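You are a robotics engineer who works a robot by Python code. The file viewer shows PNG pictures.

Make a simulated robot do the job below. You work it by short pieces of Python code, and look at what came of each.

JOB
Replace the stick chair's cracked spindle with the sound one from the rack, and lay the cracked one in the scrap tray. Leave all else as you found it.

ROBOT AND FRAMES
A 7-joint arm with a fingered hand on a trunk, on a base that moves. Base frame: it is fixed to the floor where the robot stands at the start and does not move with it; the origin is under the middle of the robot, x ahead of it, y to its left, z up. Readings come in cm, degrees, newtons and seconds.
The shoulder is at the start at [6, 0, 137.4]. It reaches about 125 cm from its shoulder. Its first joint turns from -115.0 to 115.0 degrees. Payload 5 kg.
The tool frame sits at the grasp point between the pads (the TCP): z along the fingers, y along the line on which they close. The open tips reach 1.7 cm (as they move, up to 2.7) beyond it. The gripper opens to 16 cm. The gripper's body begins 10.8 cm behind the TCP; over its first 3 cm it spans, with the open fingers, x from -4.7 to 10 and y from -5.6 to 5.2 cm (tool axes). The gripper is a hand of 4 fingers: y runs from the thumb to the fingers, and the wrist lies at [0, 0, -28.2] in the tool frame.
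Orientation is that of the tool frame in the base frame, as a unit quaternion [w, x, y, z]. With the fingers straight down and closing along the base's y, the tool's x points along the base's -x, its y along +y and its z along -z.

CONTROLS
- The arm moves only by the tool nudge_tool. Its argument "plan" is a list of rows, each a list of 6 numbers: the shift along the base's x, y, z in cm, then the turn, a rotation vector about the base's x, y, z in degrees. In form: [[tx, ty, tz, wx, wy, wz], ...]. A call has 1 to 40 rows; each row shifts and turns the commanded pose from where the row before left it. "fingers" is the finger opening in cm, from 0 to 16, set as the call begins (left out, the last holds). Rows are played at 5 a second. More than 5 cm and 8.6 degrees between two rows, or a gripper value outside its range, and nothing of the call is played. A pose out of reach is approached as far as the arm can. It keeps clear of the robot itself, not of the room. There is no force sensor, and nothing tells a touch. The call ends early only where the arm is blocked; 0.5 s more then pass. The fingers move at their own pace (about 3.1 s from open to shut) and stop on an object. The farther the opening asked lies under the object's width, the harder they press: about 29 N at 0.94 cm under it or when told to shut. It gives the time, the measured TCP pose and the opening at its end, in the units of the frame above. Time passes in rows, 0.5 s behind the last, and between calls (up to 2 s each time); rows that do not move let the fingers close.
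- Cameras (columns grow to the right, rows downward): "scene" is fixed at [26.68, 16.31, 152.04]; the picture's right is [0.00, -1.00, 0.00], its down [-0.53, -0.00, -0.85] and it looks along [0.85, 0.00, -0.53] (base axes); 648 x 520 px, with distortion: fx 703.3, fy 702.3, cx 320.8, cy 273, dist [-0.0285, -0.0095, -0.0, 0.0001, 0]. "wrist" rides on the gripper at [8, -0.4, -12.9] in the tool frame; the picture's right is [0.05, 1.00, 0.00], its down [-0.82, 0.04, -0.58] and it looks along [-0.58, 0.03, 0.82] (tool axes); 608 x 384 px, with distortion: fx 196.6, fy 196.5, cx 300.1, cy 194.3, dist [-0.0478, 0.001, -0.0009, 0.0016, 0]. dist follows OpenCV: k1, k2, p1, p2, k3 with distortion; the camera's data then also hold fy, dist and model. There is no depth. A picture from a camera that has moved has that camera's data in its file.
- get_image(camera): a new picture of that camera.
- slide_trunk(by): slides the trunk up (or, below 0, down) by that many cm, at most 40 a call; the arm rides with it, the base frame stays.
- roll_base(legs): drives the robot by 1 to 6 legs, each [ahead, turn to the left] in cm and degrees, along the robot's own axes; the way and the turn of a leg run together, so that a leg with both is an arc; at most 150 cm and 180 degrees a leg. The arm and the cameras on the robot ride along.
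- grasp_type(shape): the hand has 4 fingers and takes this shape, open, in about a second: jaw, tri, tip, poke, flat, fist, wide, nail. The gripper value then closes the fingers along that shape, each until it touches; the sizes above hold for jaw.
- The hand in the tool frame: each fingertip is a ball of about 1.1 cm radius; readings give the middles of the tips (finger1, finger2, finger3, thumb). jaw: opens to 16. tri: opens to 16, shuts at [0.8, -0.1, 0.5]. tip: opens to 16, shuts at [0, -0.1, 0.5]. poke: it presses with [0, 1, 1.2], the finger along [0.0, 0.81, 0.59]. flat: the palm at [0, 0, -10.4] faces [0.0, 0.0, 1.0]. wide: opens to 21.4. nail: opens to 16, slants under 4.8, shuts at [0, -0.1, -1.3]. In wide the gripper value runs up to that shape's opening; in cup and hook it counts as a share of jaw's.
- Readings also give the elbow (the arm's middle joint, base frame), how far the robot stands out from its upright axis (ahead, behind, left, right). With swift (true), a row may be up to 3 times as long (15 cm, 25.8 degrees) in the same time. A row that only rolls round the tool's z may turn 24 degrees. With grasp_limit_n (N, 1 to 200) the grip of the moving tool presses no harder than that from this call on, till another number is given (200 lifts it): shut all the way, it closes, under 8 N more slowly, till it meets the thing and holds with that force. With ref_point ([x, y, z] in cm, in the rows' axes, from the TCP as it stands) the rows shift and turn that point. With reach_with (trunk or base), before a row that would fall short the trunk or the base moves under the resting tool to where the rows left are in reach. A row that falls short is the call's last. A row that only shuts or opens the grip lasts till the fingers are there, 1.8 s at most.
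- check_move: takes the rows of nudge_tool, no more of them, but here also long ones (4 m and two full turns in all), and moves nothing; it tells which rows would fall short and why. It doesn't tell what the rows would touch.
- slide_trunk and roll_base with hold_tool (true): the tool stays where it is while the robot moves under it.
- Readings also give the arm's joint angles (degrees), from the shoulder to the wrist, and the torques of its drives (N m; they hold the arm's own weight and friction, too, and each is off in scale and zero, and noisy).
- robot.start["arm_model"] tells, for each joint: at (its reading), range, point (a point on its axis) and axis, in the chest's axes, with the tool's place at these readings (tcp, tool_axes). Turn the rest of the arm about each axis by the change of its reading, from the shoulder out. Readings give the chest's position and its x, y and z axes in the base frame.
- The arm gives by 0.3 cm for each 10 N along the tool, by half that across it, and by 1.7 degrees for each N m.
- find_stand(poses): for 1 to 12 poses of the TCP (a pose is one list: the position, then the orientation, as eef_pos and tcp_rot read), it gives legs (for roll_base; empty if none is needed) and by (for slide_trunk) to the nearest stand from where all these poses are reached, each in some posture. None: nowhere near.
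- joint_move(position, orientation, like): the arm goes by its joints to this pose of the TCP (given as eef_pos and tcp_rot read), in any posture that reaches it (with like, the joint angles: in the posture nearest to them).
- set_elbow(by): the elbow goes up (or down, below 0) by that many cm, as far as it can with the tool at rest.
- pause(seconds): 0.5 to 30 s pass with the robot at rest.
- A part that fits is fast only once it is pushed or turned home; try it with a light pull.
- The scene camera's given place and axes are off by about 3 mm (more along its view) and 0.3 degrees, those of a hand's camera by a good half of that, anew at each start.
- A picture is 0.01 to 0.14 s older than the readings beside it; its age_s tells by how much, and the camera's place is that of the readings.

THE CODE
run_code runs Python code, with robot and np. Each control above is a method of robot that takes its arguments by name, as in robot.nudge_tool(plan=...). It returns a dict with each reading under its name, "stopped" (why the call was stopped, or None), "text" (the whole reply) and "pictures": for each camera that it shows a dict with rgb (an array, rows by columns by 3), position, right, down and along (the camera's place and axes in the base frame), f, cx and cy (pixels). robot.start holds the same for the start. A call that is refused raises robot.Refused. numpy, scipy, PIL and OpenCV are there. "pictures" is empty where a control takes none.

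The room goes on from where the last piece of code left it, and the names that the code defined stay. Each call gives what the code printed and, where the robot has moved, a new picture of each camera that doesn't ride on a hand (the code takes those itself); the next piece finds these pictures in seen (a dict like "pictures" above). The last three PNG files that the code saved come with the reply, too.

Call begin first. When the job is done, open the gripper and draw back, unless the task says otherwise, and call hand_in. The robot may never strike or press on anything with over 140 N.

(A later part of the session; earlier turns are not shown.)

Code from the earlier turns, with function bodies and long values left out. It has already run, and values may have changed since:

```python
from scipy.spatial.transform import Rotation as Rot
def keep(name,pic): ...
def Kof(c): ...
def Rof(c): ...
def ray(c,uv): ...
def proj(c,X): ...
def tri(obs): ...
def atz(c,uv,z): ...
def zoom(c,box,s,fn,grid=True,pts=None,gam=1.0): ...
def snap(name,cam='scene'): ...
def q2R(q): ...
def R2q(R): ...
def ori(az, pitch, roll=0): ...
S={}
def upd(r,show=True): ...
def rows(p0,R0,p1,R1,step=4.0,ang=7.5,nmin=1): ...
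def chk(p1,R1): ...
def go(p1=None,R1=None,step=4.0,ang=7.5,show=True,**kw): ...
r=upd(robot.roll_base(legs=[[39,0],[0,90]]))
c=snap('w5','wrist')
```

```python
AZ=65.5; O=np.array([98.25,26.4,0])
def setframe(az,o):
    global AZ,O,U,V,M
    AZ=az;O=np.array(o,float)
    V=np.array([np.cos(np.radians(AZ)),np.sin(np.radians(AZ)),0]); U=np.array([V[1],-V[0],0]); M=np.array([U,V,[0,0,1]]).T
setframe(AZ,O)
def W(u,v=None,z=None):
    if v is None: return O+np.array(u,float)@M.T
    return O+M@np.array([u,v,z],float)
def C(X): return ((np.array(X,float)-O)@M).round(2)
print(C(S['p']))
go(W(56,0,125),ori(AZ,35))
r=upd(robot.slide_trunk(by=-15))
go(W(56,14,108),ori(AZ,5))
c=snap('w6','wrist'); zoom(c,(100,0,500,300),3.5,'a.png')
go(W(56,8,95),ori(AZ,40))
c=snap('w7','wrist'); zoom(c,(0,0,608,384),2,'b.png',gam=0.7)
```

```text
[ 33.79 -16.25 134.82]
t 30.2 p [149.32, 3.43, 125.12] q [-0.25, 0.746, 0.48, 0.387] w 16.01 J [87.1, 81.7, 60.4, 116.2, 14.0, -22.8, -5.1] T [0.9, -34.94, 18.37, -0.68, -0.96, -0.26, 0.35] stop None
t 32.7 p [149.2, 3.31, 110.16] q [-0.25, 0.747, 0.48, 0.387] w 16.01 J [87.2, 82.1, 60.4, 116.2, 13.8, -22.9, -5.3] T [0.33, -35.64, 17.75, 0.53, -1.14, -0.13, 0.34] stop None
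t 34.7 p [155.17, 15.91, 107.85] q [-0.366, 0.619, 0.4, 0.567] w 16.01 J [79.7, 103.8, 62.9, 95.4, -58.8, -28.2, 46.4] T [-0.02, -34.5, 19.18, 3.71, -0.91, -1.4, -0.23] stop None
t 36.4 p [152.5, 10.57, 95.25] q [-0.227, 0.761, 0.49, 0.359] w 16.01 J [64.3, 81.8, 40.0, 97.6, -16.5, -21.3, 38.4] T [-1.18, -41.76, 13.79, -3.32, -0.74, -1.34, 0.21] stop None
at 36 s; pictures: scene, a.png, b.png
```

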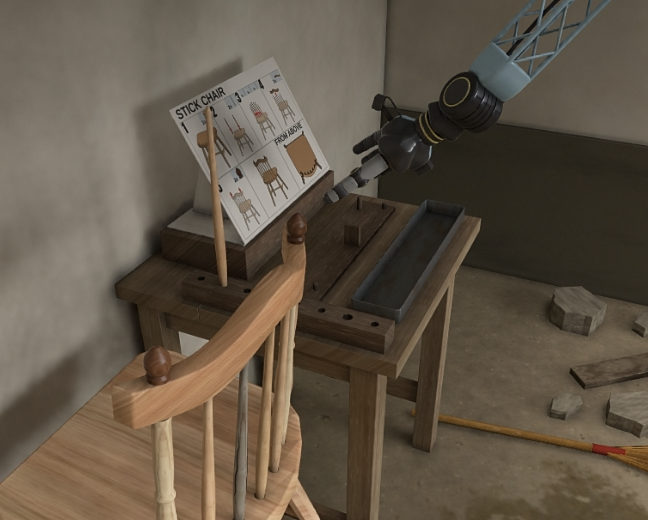

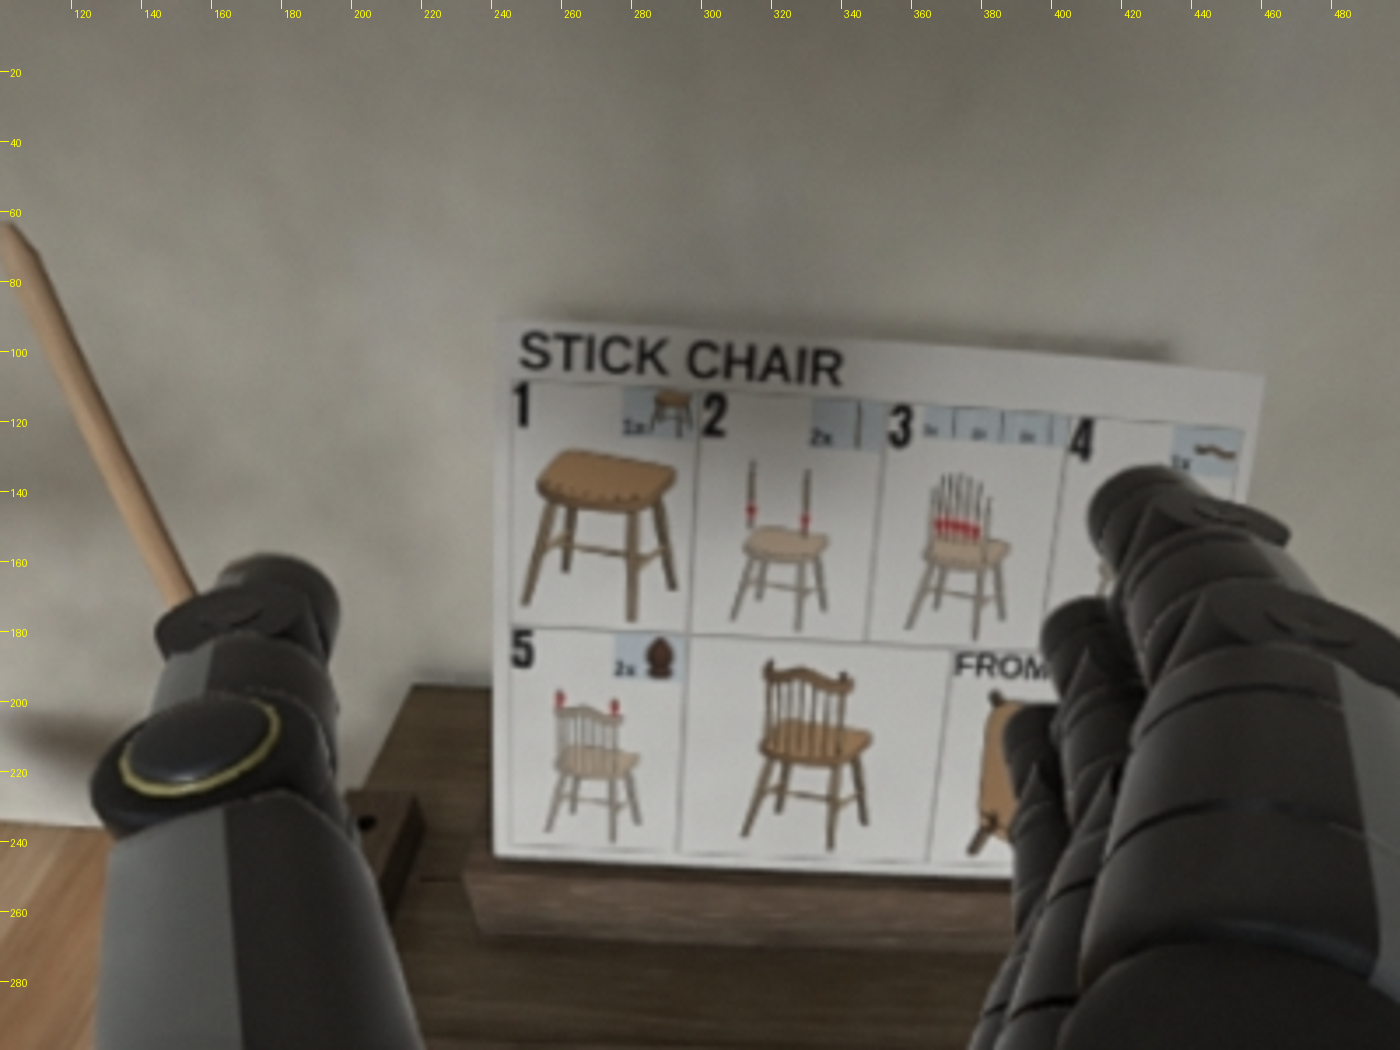

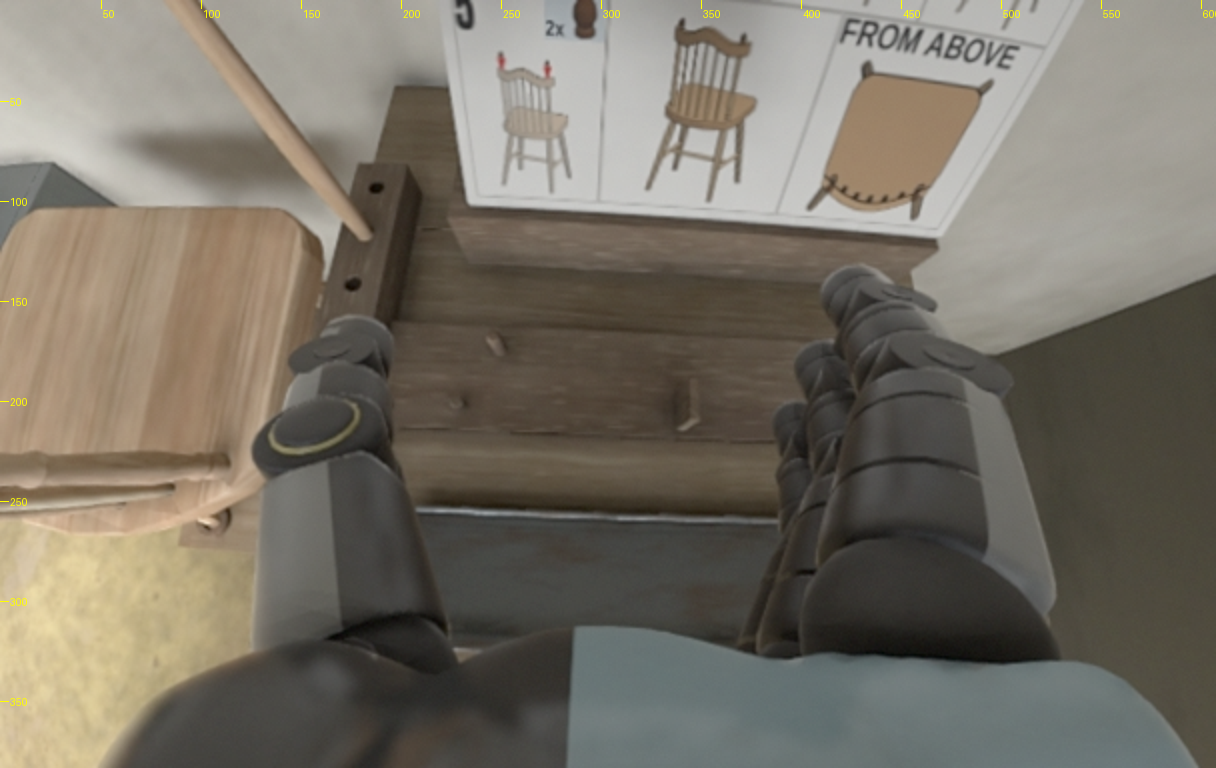

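```python
go(W(50,2,88),ori(AZ,30))
c=snap('w8','wrist'); zoom(c,(150,50,450,320),4,'a.png',gam=0.6)
go(W(65,2,88),ori(AZ,30))
c=snap('w9','wrist')
go(W(78,2,88),ori(AZ,30))
c=snap('w10','wrist'); zoom(c,(150,50,450,320),4,'b.png',gam=0.6)
zoom('w9',(150,50,450,320),4,'c.png',gam=0.6)
```

```text
t 37.4 p [144.37, 7.51, 87.78] q [-0.267, 0.73, 0.469, 0.42] w 16.01 J [73.0, 96.9, 41.4, 102.3, -33.3, -34.6, 35.7] T [0.94, -36.77, 14.82, 2.63, -1.32, -1.46, 0.13] stop None
t 39.3 p [158.02, 1.3, 87.91] q [-0.272, 0.728, 0.467, 0.422] w 16.01 J [83.8, 101.9, 50.6, 88.5, -52.1, -13.5, 45.1] T [-0.9, -39.17, 15.65, 1.9, -0.56, -1.55, 0.13] stop None
t 42.4 p [170.17, -4.34, 88.03] q [-0.274, 0.728, 0.467, 0.421] w 16.01 J [87.5, 110.1, 64.3, 70.1, -14.1, 9.9, -3.6] T [0.7, -40.62, 17.06, 2.3, 0.01, -0.22, 0.16] stop None
at 42 s; pictures: scene, a.png, b.png, c.png
```

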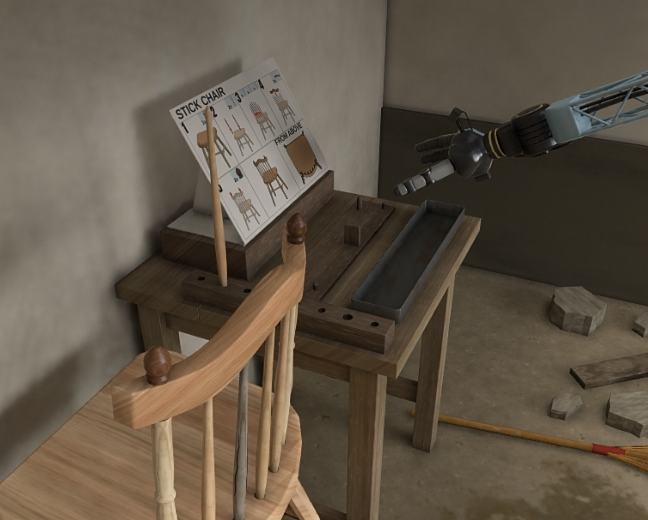

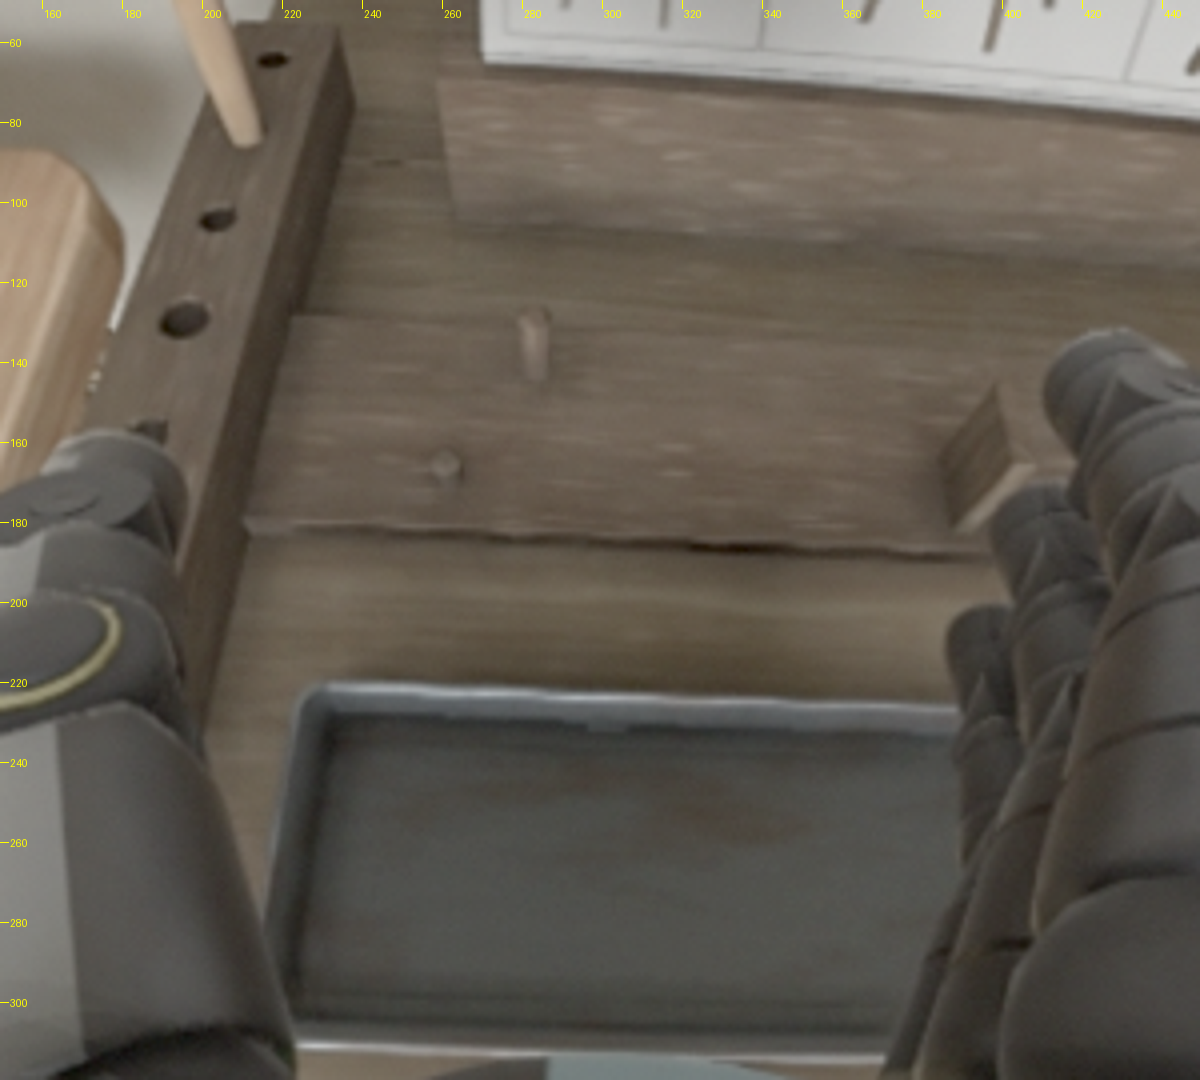

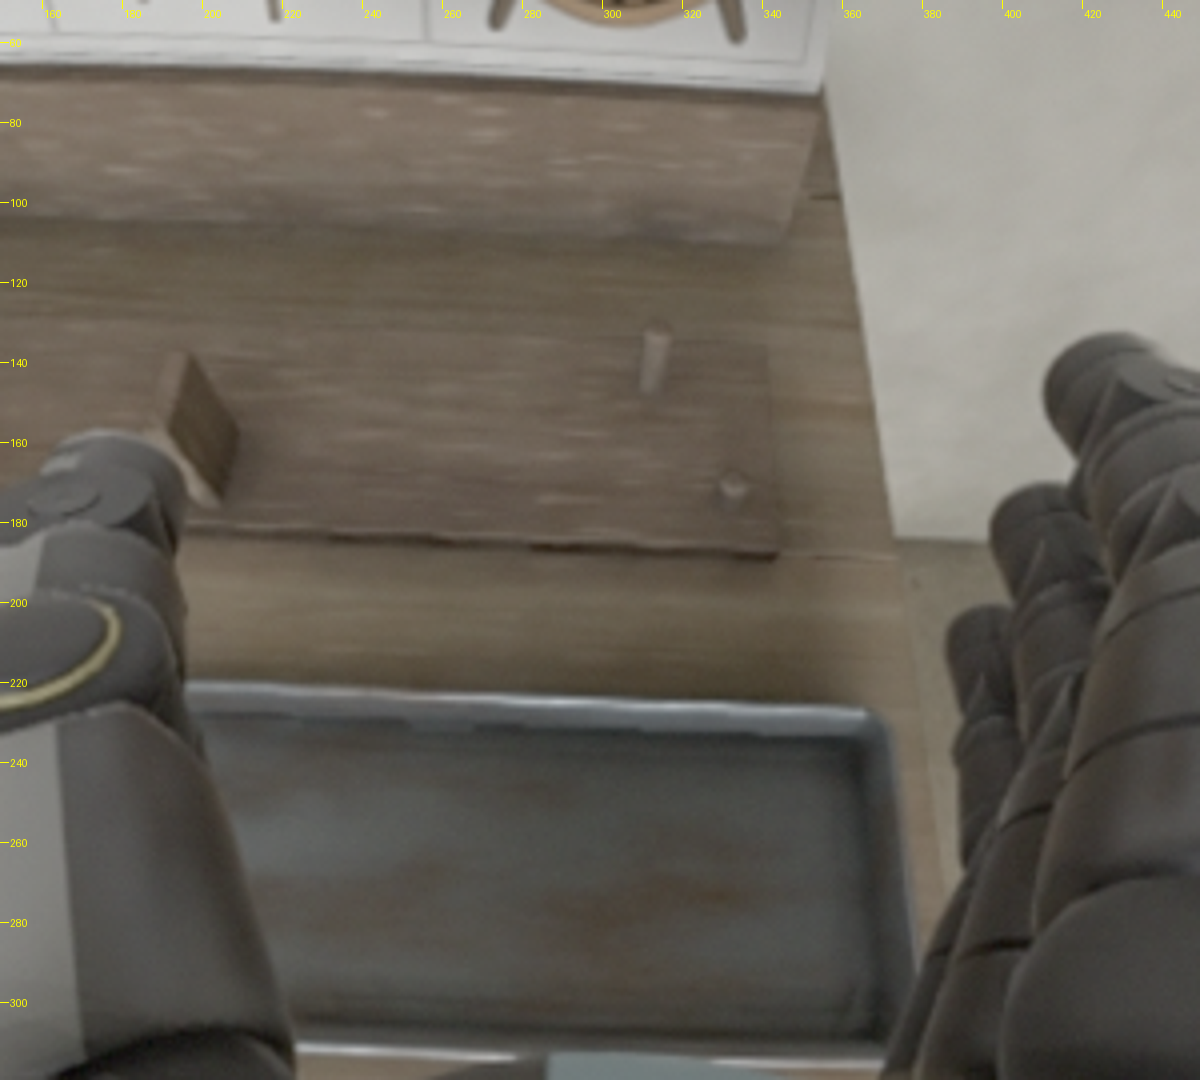

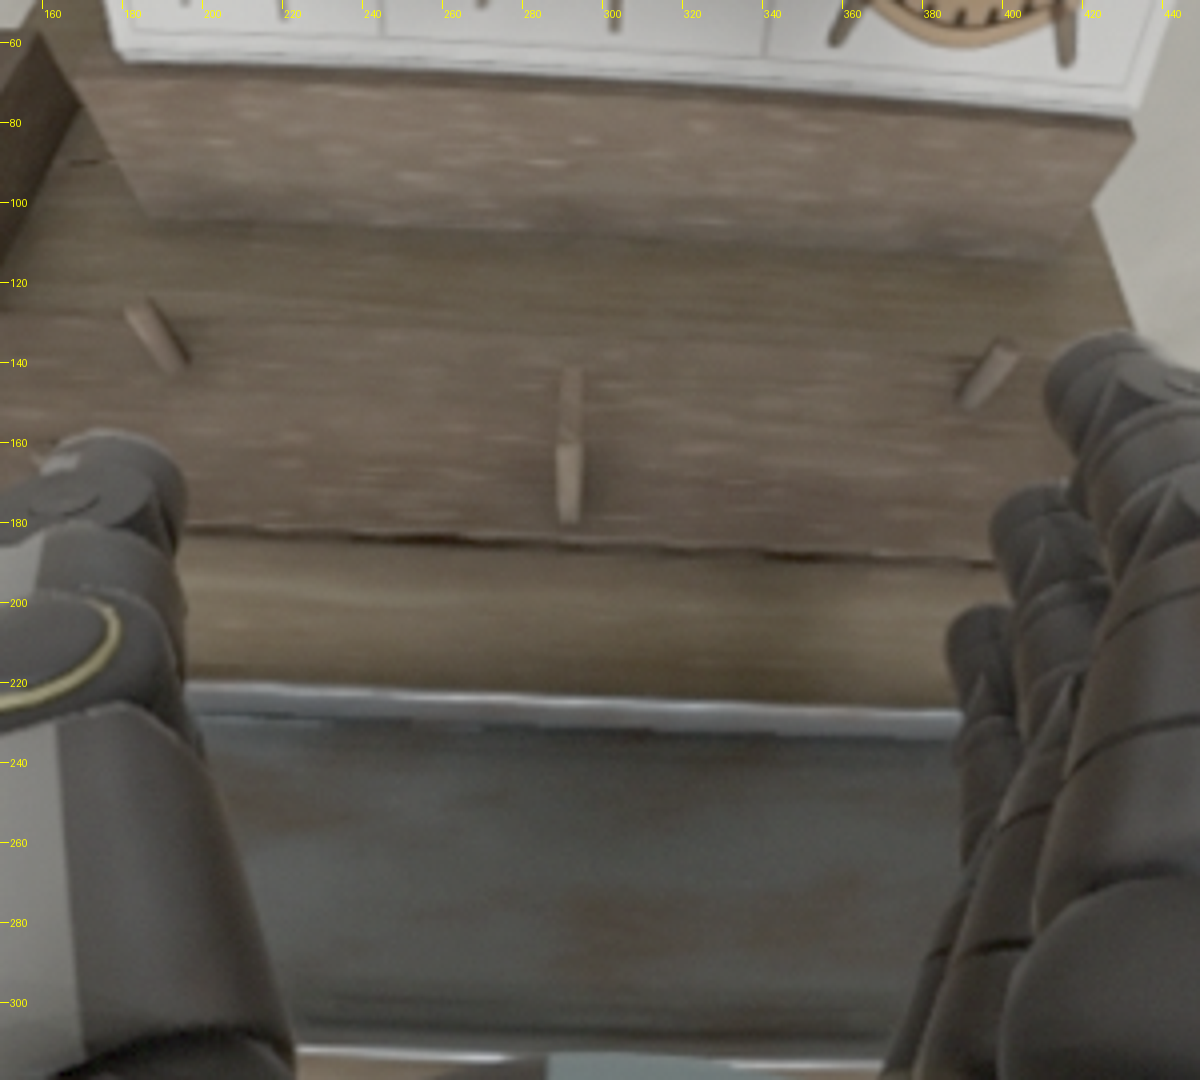

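```python
def px(X,Y,x0=150,y0=50,s=4): return (X/s+x0-.5,Y/s+y0-.5)
def T(name,obs):
    X,e=tri(obs); print(name,C(X),e); return X
pegL=T('pegLtop',[('w8',px(534,316)),('w9',px(139,309))])
T('pegLbase',[('w8',px(537,376)),('w9',px(179,364))])
pegR=T('pegRtop',[('w10',px(657,330)),('w9',px(1005,351)),('s0',px(798,151,160,160,4))])
T('pegRbase',[('w10',px(650,387)),('w9',px(970,402)),('s0',px(798,196,160,160,4))])
T('sLtop',[('w8',px(445,463)),('s0',px(623,494,160,160,4))])
T('sRtop',[('w10',px(735,481)),('s0',px(896,174,160,160,4))])
T('h1',[('w8',px(273,60)),('s0',px(165,473,160,160,4))])
T('h3',[('w8',px(217,219)),('s0',px(348,523,160,160,4))])
go(W(60,-12,112),ori(AZ,10))
go(W(16,-14,112),ori(AZ,10))
go(W(14,-10,104),ori(AZ,0))
c=snap('w11','wrist'); zoom(c,(0,0,608,384),2,'a.png')
go(W(-2,-12,104),ori(AZ,0))
c=snap('w12','wrist'); zoom(c,(0,0,608,384),2,'b.png')
go(W(-15,-10,104),ori(AZ,0))
c=snap('w13','wrist'); zoom(c,(0,0,608,384),2,'c.png')
```

```text
pegLtop [47.17 16.25 78.31] [[0.0, -0.7], [0.0, 0.6]]
pegLbase [47.18 16.36 74.83] [[0.1, -1.3], [0.0, 1.2]]
pegRtop [80.3  15.86 78.8 ] [[0.4, -0.1], [-0.6, -0.0], [0.2, -0.0]]
pegRbase [80.33 15.73 75.77] [[0.4, -0.7], [-0.5, 0.1], [0.3, 0.2]]
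sLtop [44.26 10.45 76.99] [[0.0, -1.0], [0.6, 0.5]]
sRtop [83.33 10.64 76.91] [[0.1, -0.8], [0.3, 0.3]]
h1 [34.35 30.53 78.69] [[0.0, -0.3], [0.1, 0.2]]
h3 [34.29 20.27 78.64] [[0.0, -0.2], [0.1, 0.1]]
t 48.1 p [147.9, -9.34, 111.77] q [-0.346, 0.645, 0.417, 0.539] w 16.01 J [87.2, 72.5, 32.3, 121.1, 113.1, 53.3, -110.8] T [-0.54, -34.54, 10.08, 0.31, -1.01, 1.8, 0.03] stop None
t 51.0 p [107.09, 6.83, 112.29] q [-0.347, 0.645, 0.414, 0.54] w 16.01 J [57.1, 102.2, 41.0, 146.5, 143.3, 96.6, -165.2] T [-0.48, -26.02, 11.12, 10.02, -2.32, 0.23, 0.12] stop None
t 52.7 p [106.81, 11.36, 104.11] q [-0.385, 0.592, 0.383, 0.596] w 16.01 J [41.9, 103.8, 32.3, 129.2, 135.0, 105.6, -149.9] T [-0.04, -29.12, 11.15, 8.48, -1.99, 0.67, 0.21] stop None
t 54.0 p [95.94, 15.41, 103.97] q [-0.382, 0.596, 0.381, 0.594] w 16.01 J [26.2, 108.4, 39.3, 125.9, 143.6, 115.4, -153.0] T [-0.28, -27.92, 11.49, 8.36, -1.93, 0.63, 0.22] stop None
OFF 4.575696080926932 0.2457389603462112 clock: 54.0
eef_pos: [95.94, 15.41, 103.97]
tcp_rot: [-0.382, 0.596, 0.381, 0.594]
width: 16.01
shape: jaw
fingertips: [[3.0, 9.03, 0.66], [-0.05, 8.98, 0.6], [-3.03, 8.95, 0.62], [-0.02, -9.28, 0.45]]
joint angles: [26.2, 108.4, 39.3, 125.9, 143.6, 115.4, -153.0]
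joint torques: [-0.28, -27.92, 11.4
Traceback (most recent call last):
  File "code12", line 17, in <module>
    go(W(-2,-12,104),ori(AZ,0))
    ~~^^^^^^^^^^^^^^^^^^^^^^^^^
  File "code8", line 10, in go
    print('OFF',e,ea,r['text'][:300]); raise RuntimeError('fell short')
                                       ^^^^^^^^^^^^^^^^^^^^^^^^^^^^^^^^
RuntimeError: fell short
at 54 s; pictures: scene, a.png
```

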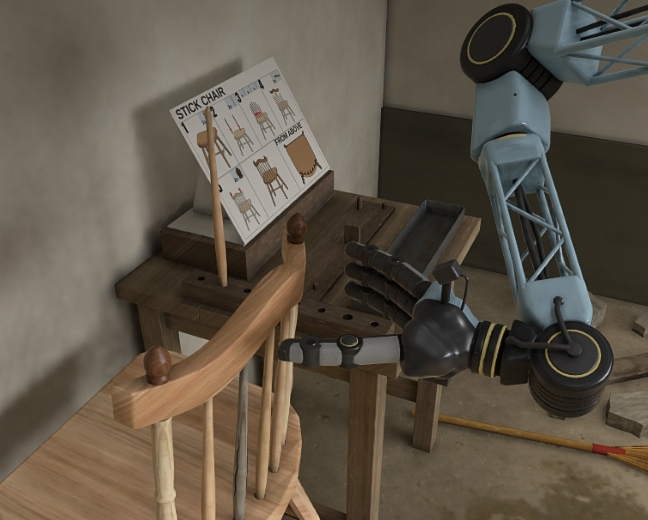

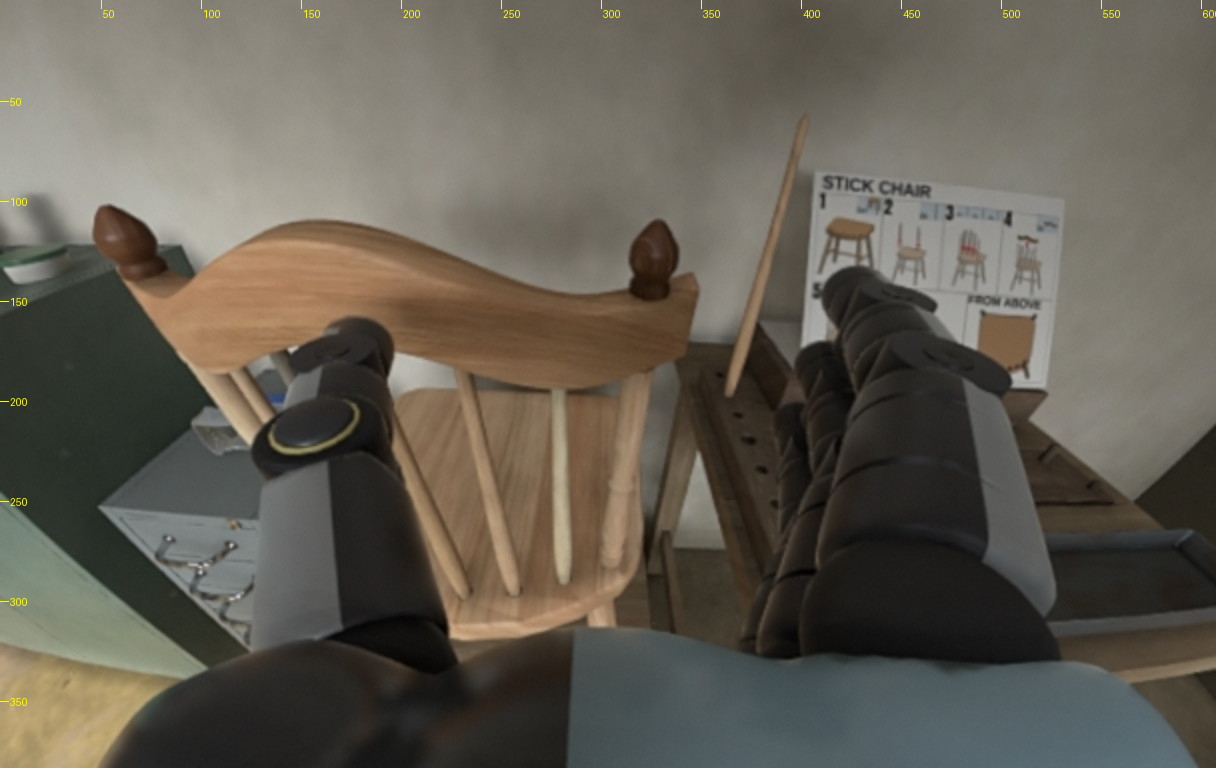

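```python
c=snap('w12','wrist'); zoom(c,(0,0,608,384),2,'b.png')
AM=robot.start['arm_model']
AX=np.array(AM['axis']);AX/=np.linalg.norm(AX,axis=1)[:,None];PT=np.array(AM['point']);Q0=np.array(AM['at']);RG=np.array(AM['range'])
def fk(q,ch=None):
    R=np.eye(3);t=np.zeros(3);pts=[]
    for i in range(7):
        pts.append(R@PT[i]+t)
        Ri=Rot.from_rotvec(AX[i]*np.radians(q[i]-Q0[i])).as_matrix()
        t=t+R@(PT[i]-Ri@PT[i]);R=R@Ri
    p_=R@np.array(AM['tcp'])+t;Rt=R@np.array(AM['tool_axes']).T
    if ch is None: ch=(np.array(S['r']['chest position']),np.array(S['r']['chest axes']).T)
    return ch[0]+ch[1]@p_, ch[1]@Rt, np.array(pts)@ch[1].T+ch[0]
a=fk(S['r']['joint angles']); print(a[0],S['p'],Rot.from_matrix(a[1]@S['R'].T).as_rotvec(degrees=True),a[2],S['r']['elbow'])
print(S['r']['text'])
```

```text
[ 95.89425539  15.45712669 103.90606704] [ 95.94  15.41 103.97] [-0.02235183 -0.14035122 -0.17340479] [[ 89.775205   -40.995328   134.700004  ]
 [ 89.77814901 -40.99718752 144.70000404]
 [101.05850378 -32.35570799 139.97681649]
 [124.865085   -10.65183247 125.76850541]
 [112.60804034  -8.49355602 116.76637843]
 [ 84.06292885 -10.10715884 103.93027169]
 [ 87.00337021  -3.75486876 103.9244745 ]] [124.91, -10.46, 125.68]
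clock: 54.0
eef_pos: [95.94, 15.41, 103.97]
tcp_rot: [-0.382, 0.596, 0.381, 0.594]
width: 16.01
shape: jaw
fingertips: [[3.0, 9.03, 0.66], [-0.05, 8.98, 0.6], [-3.03, 8.95, 0.62], [-0.02, -9.28, 0.45]]
joint angles: [26.2, 108.4, 39.3, 125.9, 143.6, 115.4, -153.0]
joint torques: [-0.28, -27.92, 11.49, 8.36, -1.93, 0.63, 0.22]
elbow: [124.91, -10.46, 125.68]
out of reach, approached as far as the arm can: row 4 (row 4: the arm would meet the robot's body; short by 1.4 cm and 0.0 degrees)
joints allow a turn about the tool's z of: [0.0, -20.0]
trunk travel left (down, up): [-80.3, 18.7]
robot x, y, heading: [87.25, -46.59, 63.6]
stands out: [61.4, 31.0, 35.0, 35.0]
chest position: [87.13, -46.37, 144.69]
chest axes: [[0.4436, 0.8962, 0.0], [-0.8962, 0.4436, 0.0004], [0.0003, -0.0002, 1.0]]
at 54 s; pictures: b.png
```

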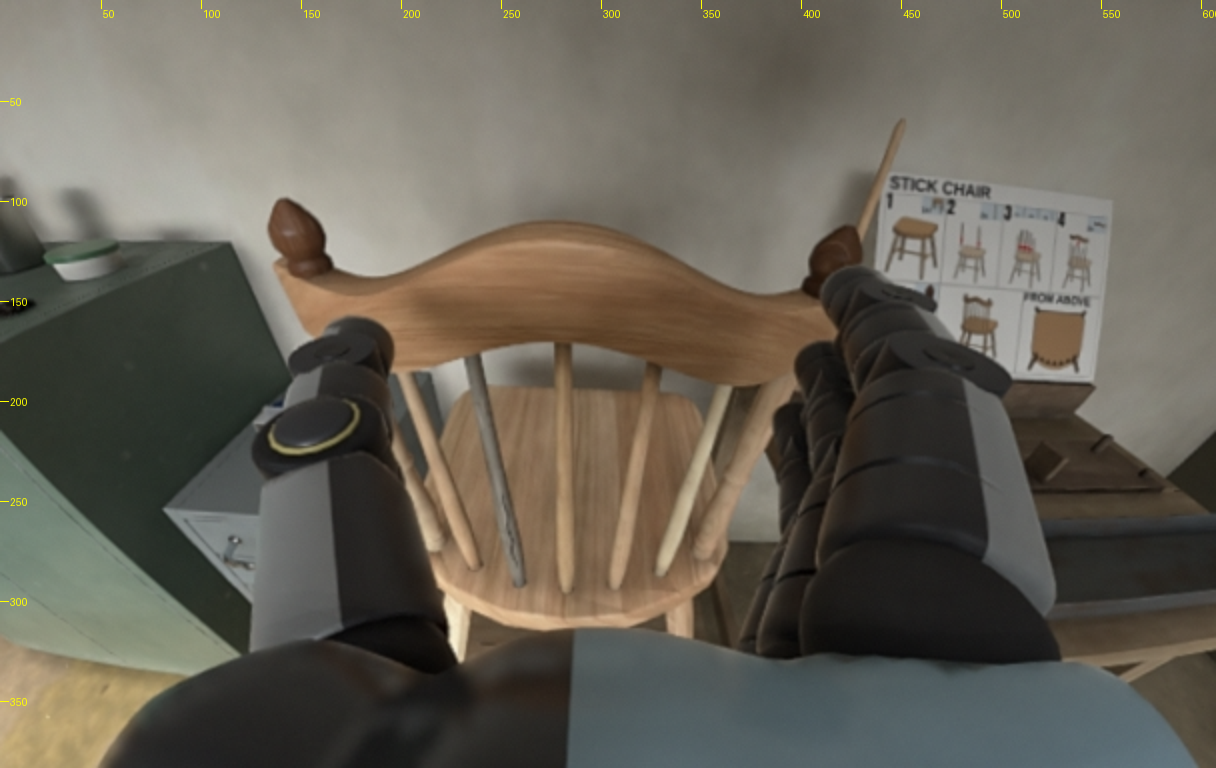

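```python
for uv in [(507,218),(475,157),(587,286),(344,141),(327,92)]: print(uv,atz('w4',uv,0).round(0))
zoom('w12',(120,50,470,320),4,'a.png')
zoom('w11',(30,50,420,330),3.5,'b.png')
```

```text
(507, 218) [ -12. -211.    0.]
(475, 157) [  48. -201.    0.]
(587, 286) [-122. -275.    0.]
(344, 141) [ 104. -109.    0.]
(327, 92) [ 142. -113.    0.]
at 54 s; pictures: a.png, b.png
```

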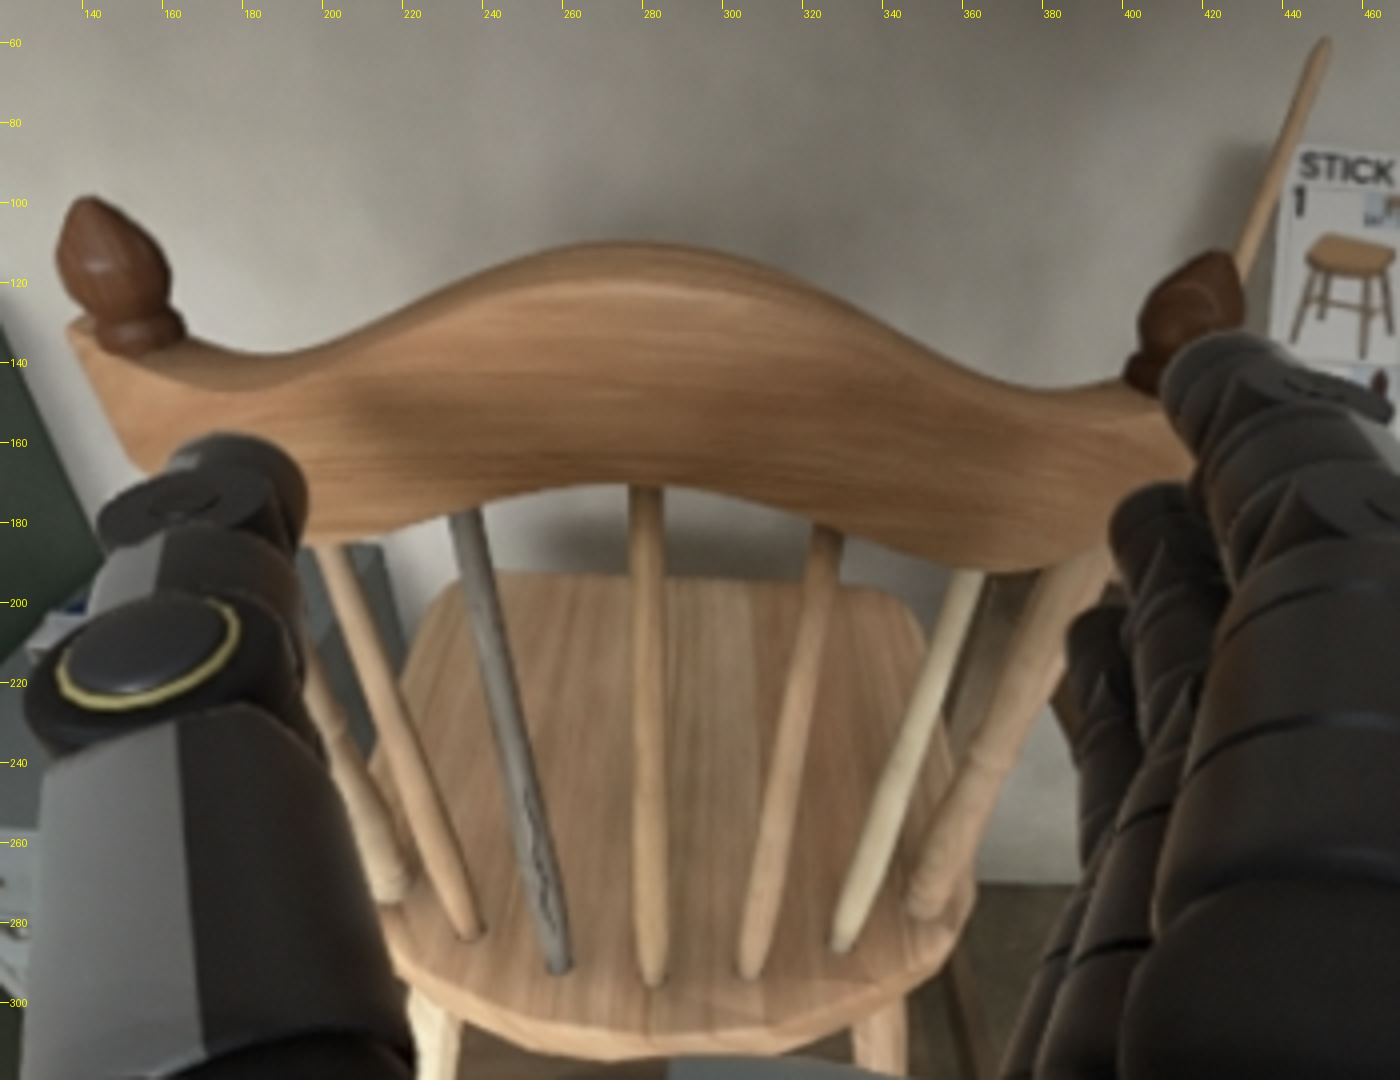

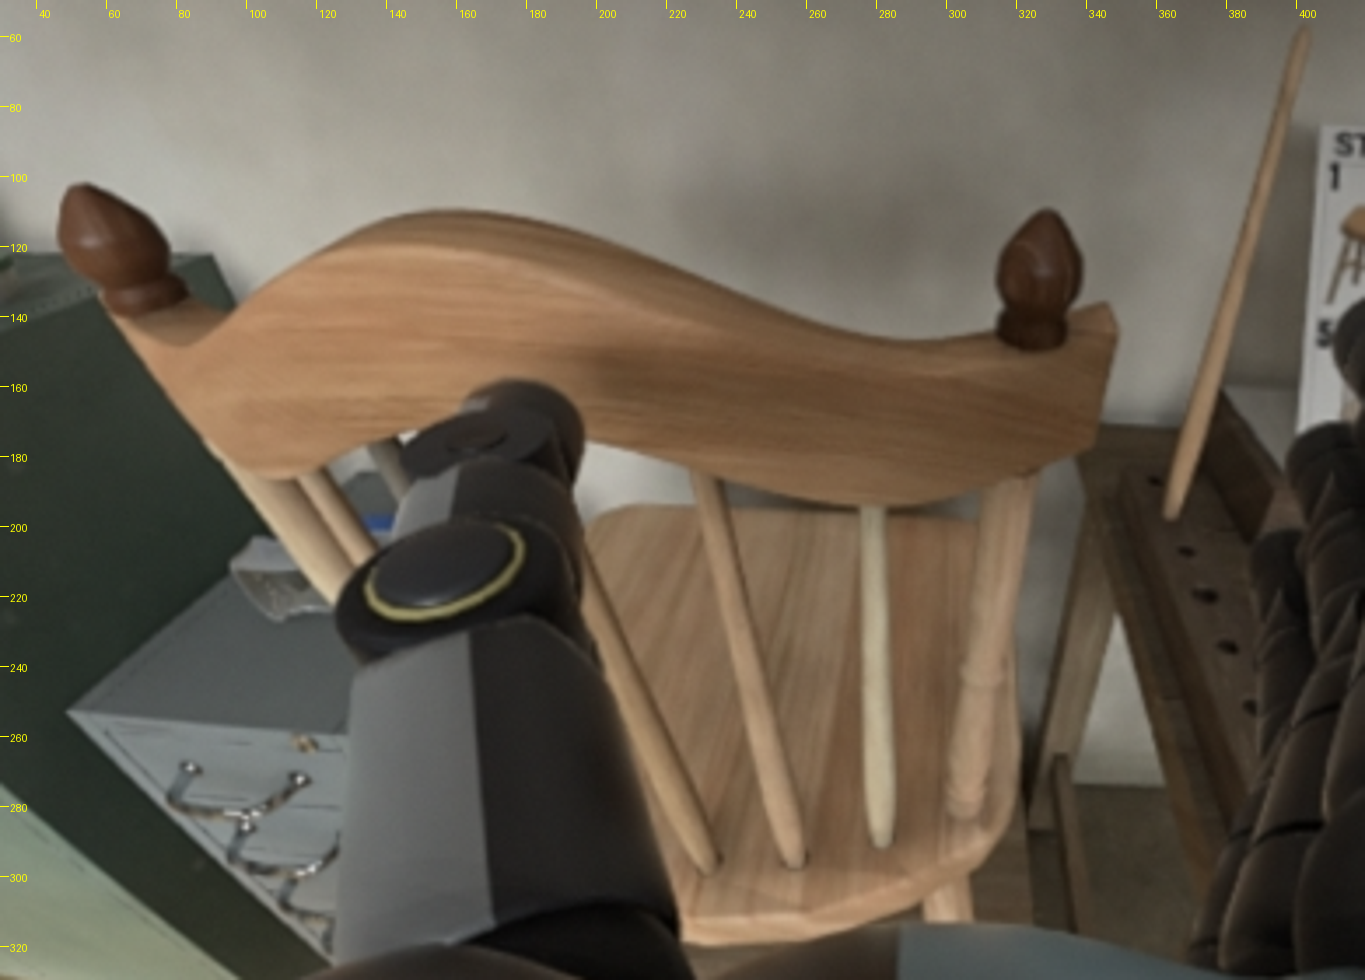

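```python
a12=lambda X,Y:('w12',px(X,Y,120,50,4)); a11=lambda X,Y:('w11',px(X,Y,30,50,3.5)); aS=lambda X,Y:('s0',px(X,Y,90,190,4))
T('finL',[a12(88,200),a11(78,187),aS(268,626)])
T('finR',[a12(1222,254),a11(1048,212),aS(832,96)])
T('spare top',[a12(1325,41),a11(1305,31),('s0',px(347,402,150,40,6))])
T('spare foot',[a11(1173,515),aS(536,380),('w8',px(247,140))])
T('sp3 foot',[a12(653,978),a11(711,866),aS(681,1224)])
T('sp4 foot',[a12(749,971),a11(796,860),aS(737,1118)])
T('sp5 foot',[a12(842,945),a11(882,841)])
r=upd(robot.roll_base(legs=[[-10,0]])); print(r['robot x, y, heading'],C(S['p']))
go(W(-14,-14,106),ori(AZ,10))
c=snap('w13','wrist'); zoom(c,(150,20,500,320),4,'a.png')
go(W(-10,-12,120),ori(AZ,35))
c=snap('w14','wrist'); zoom(c,(150,20,500,320),4,'b.png')
```

```text
finL [-16.     0.33 107.42] [[0.3, 0.7], [-0.3, -0.7], [-0.0, 0.1]]
finR [ 16.96   0.31 107.4 ] [[-1.6, 0.3], [0.7, -0.1], [0.6, -0.4]]
spare top [ 34.43  25.57 113.79] [[-0.6, 1.0], [0.2, -0.8], [0.1, -0.2]]
spare foot [34.41 25.26 78.56] [[-0.6, 0.1], [0.7, -0.0], [0.5, -0.7]]
sp3 foot [ 0.44 -0.63 67.54] [[0.5, -0.1], [-0.4, -0.2], [0.1, 0.5]]
sp4 foot [ 5.89 -0.12 67.68] [[0.2, -0.3], [-0.2, 0.1], [0.0, 0.2]]
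sp5 foot [11.4   1.33 67.97] [[0.0, 0.2], [0.0, -0.2]]
t 55.2 p [91.33, 6.36, 103.76] q [-0.384, 0.595, 0.384, 0.593] w 16.01 J [26.3, 108.3, 39.2, 126.0, 143.5, 115.2, -152.9] T [0.17, -27.51, 11.29, 9.62, -1.82, 0.76, 0.21] stop None
[82.83, -55.53, 63.9] [  2.01 -21.11 103.76]
t 56.8 p [79.68, 19.22, 105.83] q [-0.346, 0.645, 0.412, 0.542] w 16.01 J [12.6, 109.7, 59.8, 116.0, 164.4, 108.0, -159.3] T [0.23, -32.53, 14.86, 6.38, -2.22, 0.35, 0.32] stop None
t 57.1 p [79.68, 19.2, 105.85] q [-0.347, 0.645, 0.413, 0.541] w 16.01 J [12.7, 109.7, 59.7, 116.0, 164.3, 107.9, -159.2] T [0.36, -31.68, 14.06, 6.25, -2.25, 0.44, 0.25] stop None
OFF 14.85267043142246 25.006092020893604 clock: 57.1
eef_pos: [79.68, 19.2, 105.85]
tcp_rot: [-0.347, 0.645, 0.413, 0.541]
width: 16.01
shape: jaw
fingertips: [[3.0, 9.03, 0.66], [-0.05, 8.98, 0.6], [-3.03, 8.95, 0.62], [-0.02, -9.28, 0.45]]
joint angles: [12.7, 109.7, 59.7, 116.0, 164.3, 107.9, -159.2]
joint torques: [0.36, -31.68, 14.06,
Traceback (most recent call last):
  File "code15", line 13, in <module>
    go(W(-10,-12,120),ori(AZ,35))
    ~~^^^^^^^^^^^^^^^^^^^^^^^^^^^
  File "code8", line 10, in go
    print('OFF',e,ea,r['text'][:300]); raise RuntimeError('fell short')
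                                       ^^^^^^^^^^^^^^^^^^^^^^^^^^^^^^^^
RuntimeError: fell short
at 57 s; pictures: scene, a.png
```

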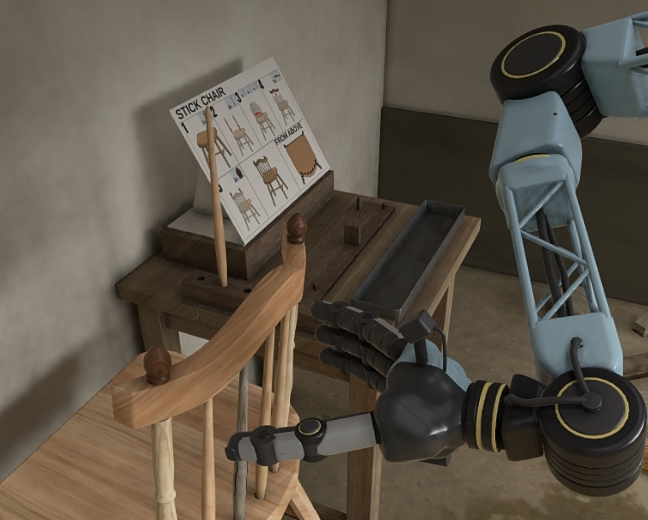

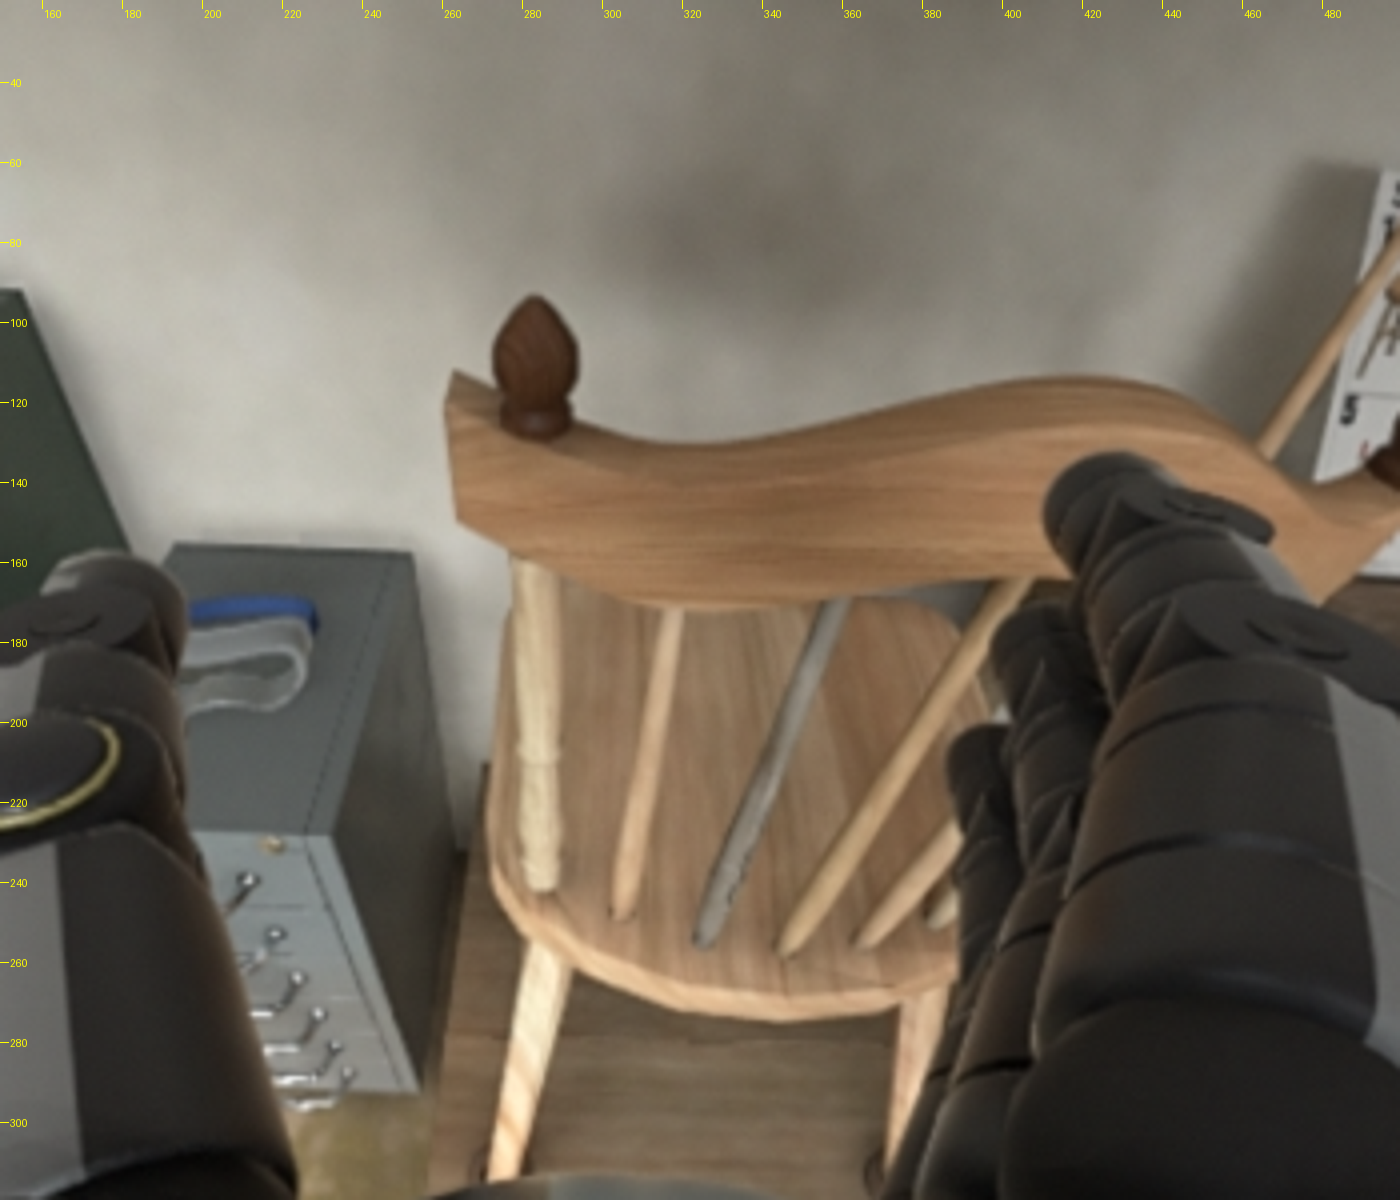

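```python
from scipy.optimize import least_squares
def ik(p_,R_,q0,ch=None,wm=0.0):
    mid=RG.mean(1);half=(RG[:,1]-RG[:,0])/2
    def f(q):
        a=fk(q,ch)
        return np.r_[a[0]-p_,Rot.from_matrix(a[1]@R_.T).as_rotvec(degrees=True)*0.5,0.003*(q-q0),wm*((q-mid)/half)**3]
    s=least_squares(f,np.clip(q0,RG[:,0]+1,RG[:,1]-1),bounds=(RG[:,0],RG[:,1]))
    return s.x.round(1),np.linalg.norm(s.fun[:6]).round(2)
go(W(0,-22,108),ori(AZ,10))
go(W(8,-24,124),ori(AZ,25))
for tgt in [(W(8,-24,124),ori(AZ,25)),(W(-5,-4,90),ori(AZ,6)),(W(0,0,120),ori(AZ,60))]:
    print(ik(tgt[0],tgt[1],np.array([30,70,20,120,-16,-80,20.]),wm=0.3))
```

```text
t 58.6 p [89.03, 6.31, 108.59] q [-0.348, 0.644, 0.414, 0.541] w 16.01 J [28.8, 107.5, 48.6, 134.9, 154.6, 112.7, -160.5] T [0.38, -27.15, 12.46, 9.05, -1.98, 0.47, 0.1] stop None
OFF 0.6020633813709437 0.078223754168134 clock: 58.6
eef_pos: [89.03, 6.31, 108.59]
tcp_rot: [-0.348, 0.644, 0.414, 0.541]
width: 16.01
shape: jaw
fingertips: [[3.0, 9.03, 0.66], [-0.05, 8.98, 0.6], [-3.03, 8.95, 0.62], [-0.02, -9.28, 0.45]]
joint angles: [28.8, 107.5, 48.6, 134.9, 154.6, 112.7, -160.5]
joint torques: [0.38, -27.15, 12.46,
Traceback (most recent call last):
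  File "code16", line 10, in <module>
    go(W(0,-22,108),ori(AZ,10))
    ~~^^^^^^^^^^^^^^^^^^^^^^^^^
  File "code8", line 10, in go
    print('OFF',e,ea,r['text'][:300]); raise RuntimeError('fell short')
                                       ^^^^^^^^^^^^^^^^^^^^^^^^^^^^^^^^
RuntimeError: fell short
at 59 s; pictures: scene
```

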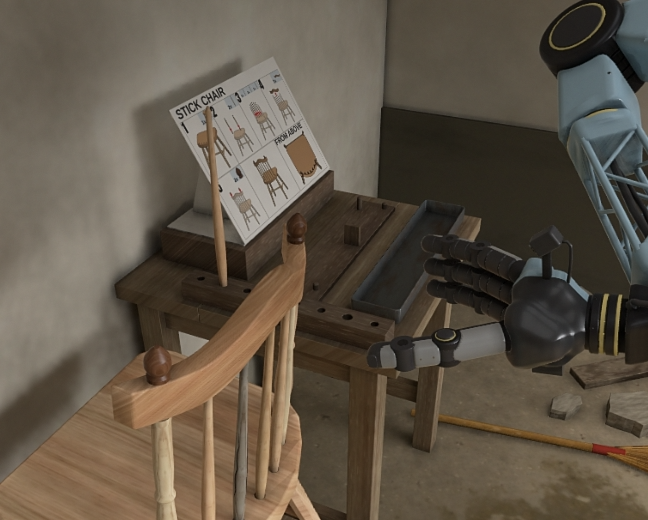

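```python
def st(r): 
    a=fk(r['joint angles']); print(r['clock'],C(r['eef_pos']),'fk',C(a[0]),'chest',r['chest position'],'rot',Rot.from_matrix(S['R']@ori(AZ,10).T).as_rotvec(degrees=True).round(2))
st(S['r'])
st(upd(robot.pause(seconds=1),False))
st(upd(robot.nudge_tool(plan=[[0]*6]),False))
for i in range(4):
    st(upd(robot.nudge_tool(plan=[[0,0,2,0,0,0]]),False))
    st(upd(robot.nudge_tool(plan=[[0,0,-2,0,0,0]]),False))
```

```text
58.6 [-6.0000e-02 -2.2100e+01  1.0859e+02] fk [-8.0000e-02 -2.2110e+01  1.0876e+02] chest [82.67, -55.48, 145.09] rot [ 0.07 -0.02 -0.02]
59.6 [-1.0000e-02 -2.2070e+01  1.0861e+02] fk [ -0.12 -22.18 108.66] chest [82.61, -55.58, 144.98] rot [ 0.11 -0.1  -0.19]
59.8 [-2.0000e-02 -2.2070e+01  1.0861e+02] fk [ -0.13 -22.17 108.66] chest [82.61, -55.57, 144.98] rot [ 0.11 -0.1  -0.19]
60.6 [ 6.0000e-02 -2.2030e+01  1.1039e+02] fk [  0.   -21.97 110.57] chest [82.61, -55.57, 144.98] rot [-0.04 -0.   -0.13]
61.2 [  0.18 -21.82 108.57] fk [-1.0000e-02 -2.1810e+01  1.0869e+02] chest [82.7, -55.52, 144.76] rot [ 0.11 -0.1  -0.19]
61.9 [ -0.   -21.61 110.63] fk [-4.0000e-02 -2.1840e+01  1.1062e+02] chest [82.72, -55.52, 144.76] rot [-0.09  0.07 -0.09]
62.5 [ 8.0000e-02 -2.2010e+01  1.0857e+02] fk [ 4.0000e-02 -2.1940e+01  1.0858e+02] chest [82.72, -55.55, 144.77] rot [ 0.07 -0.02 -0.02]
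63.2 [-6.0000e-02 -2.1960e+01  1.1028e+02] fk [-8.0000e-02 -2.1800e+01  1.1038e+02] chest [82.67, -55.45, 144.78] rot [-0.2   0.09 -0.2 ]
63.9 [ -0.13 -21.9  108.47] fk [ -0.29 -21.82 108.43] chest [82.67, -55.46, 144.78] rot [ 0.02  0.04 -0.2 ]
64.6 [-9.0000e-02 -2.1940e+01  1.1034e+02] fk [ -0.14 -21.83 110.3 ] chest [82.67, -55.45, 144.78] rot [-0.09  0.07 -0.09]
65.2 [ -0.12 -21.66 108.35] fk [ -0.19 -21.97 108.18] chest [82.59, -55.71, 144.56] rot [ 0.11 -0.1  -0.19]
at 65 s; pictures: scene
```

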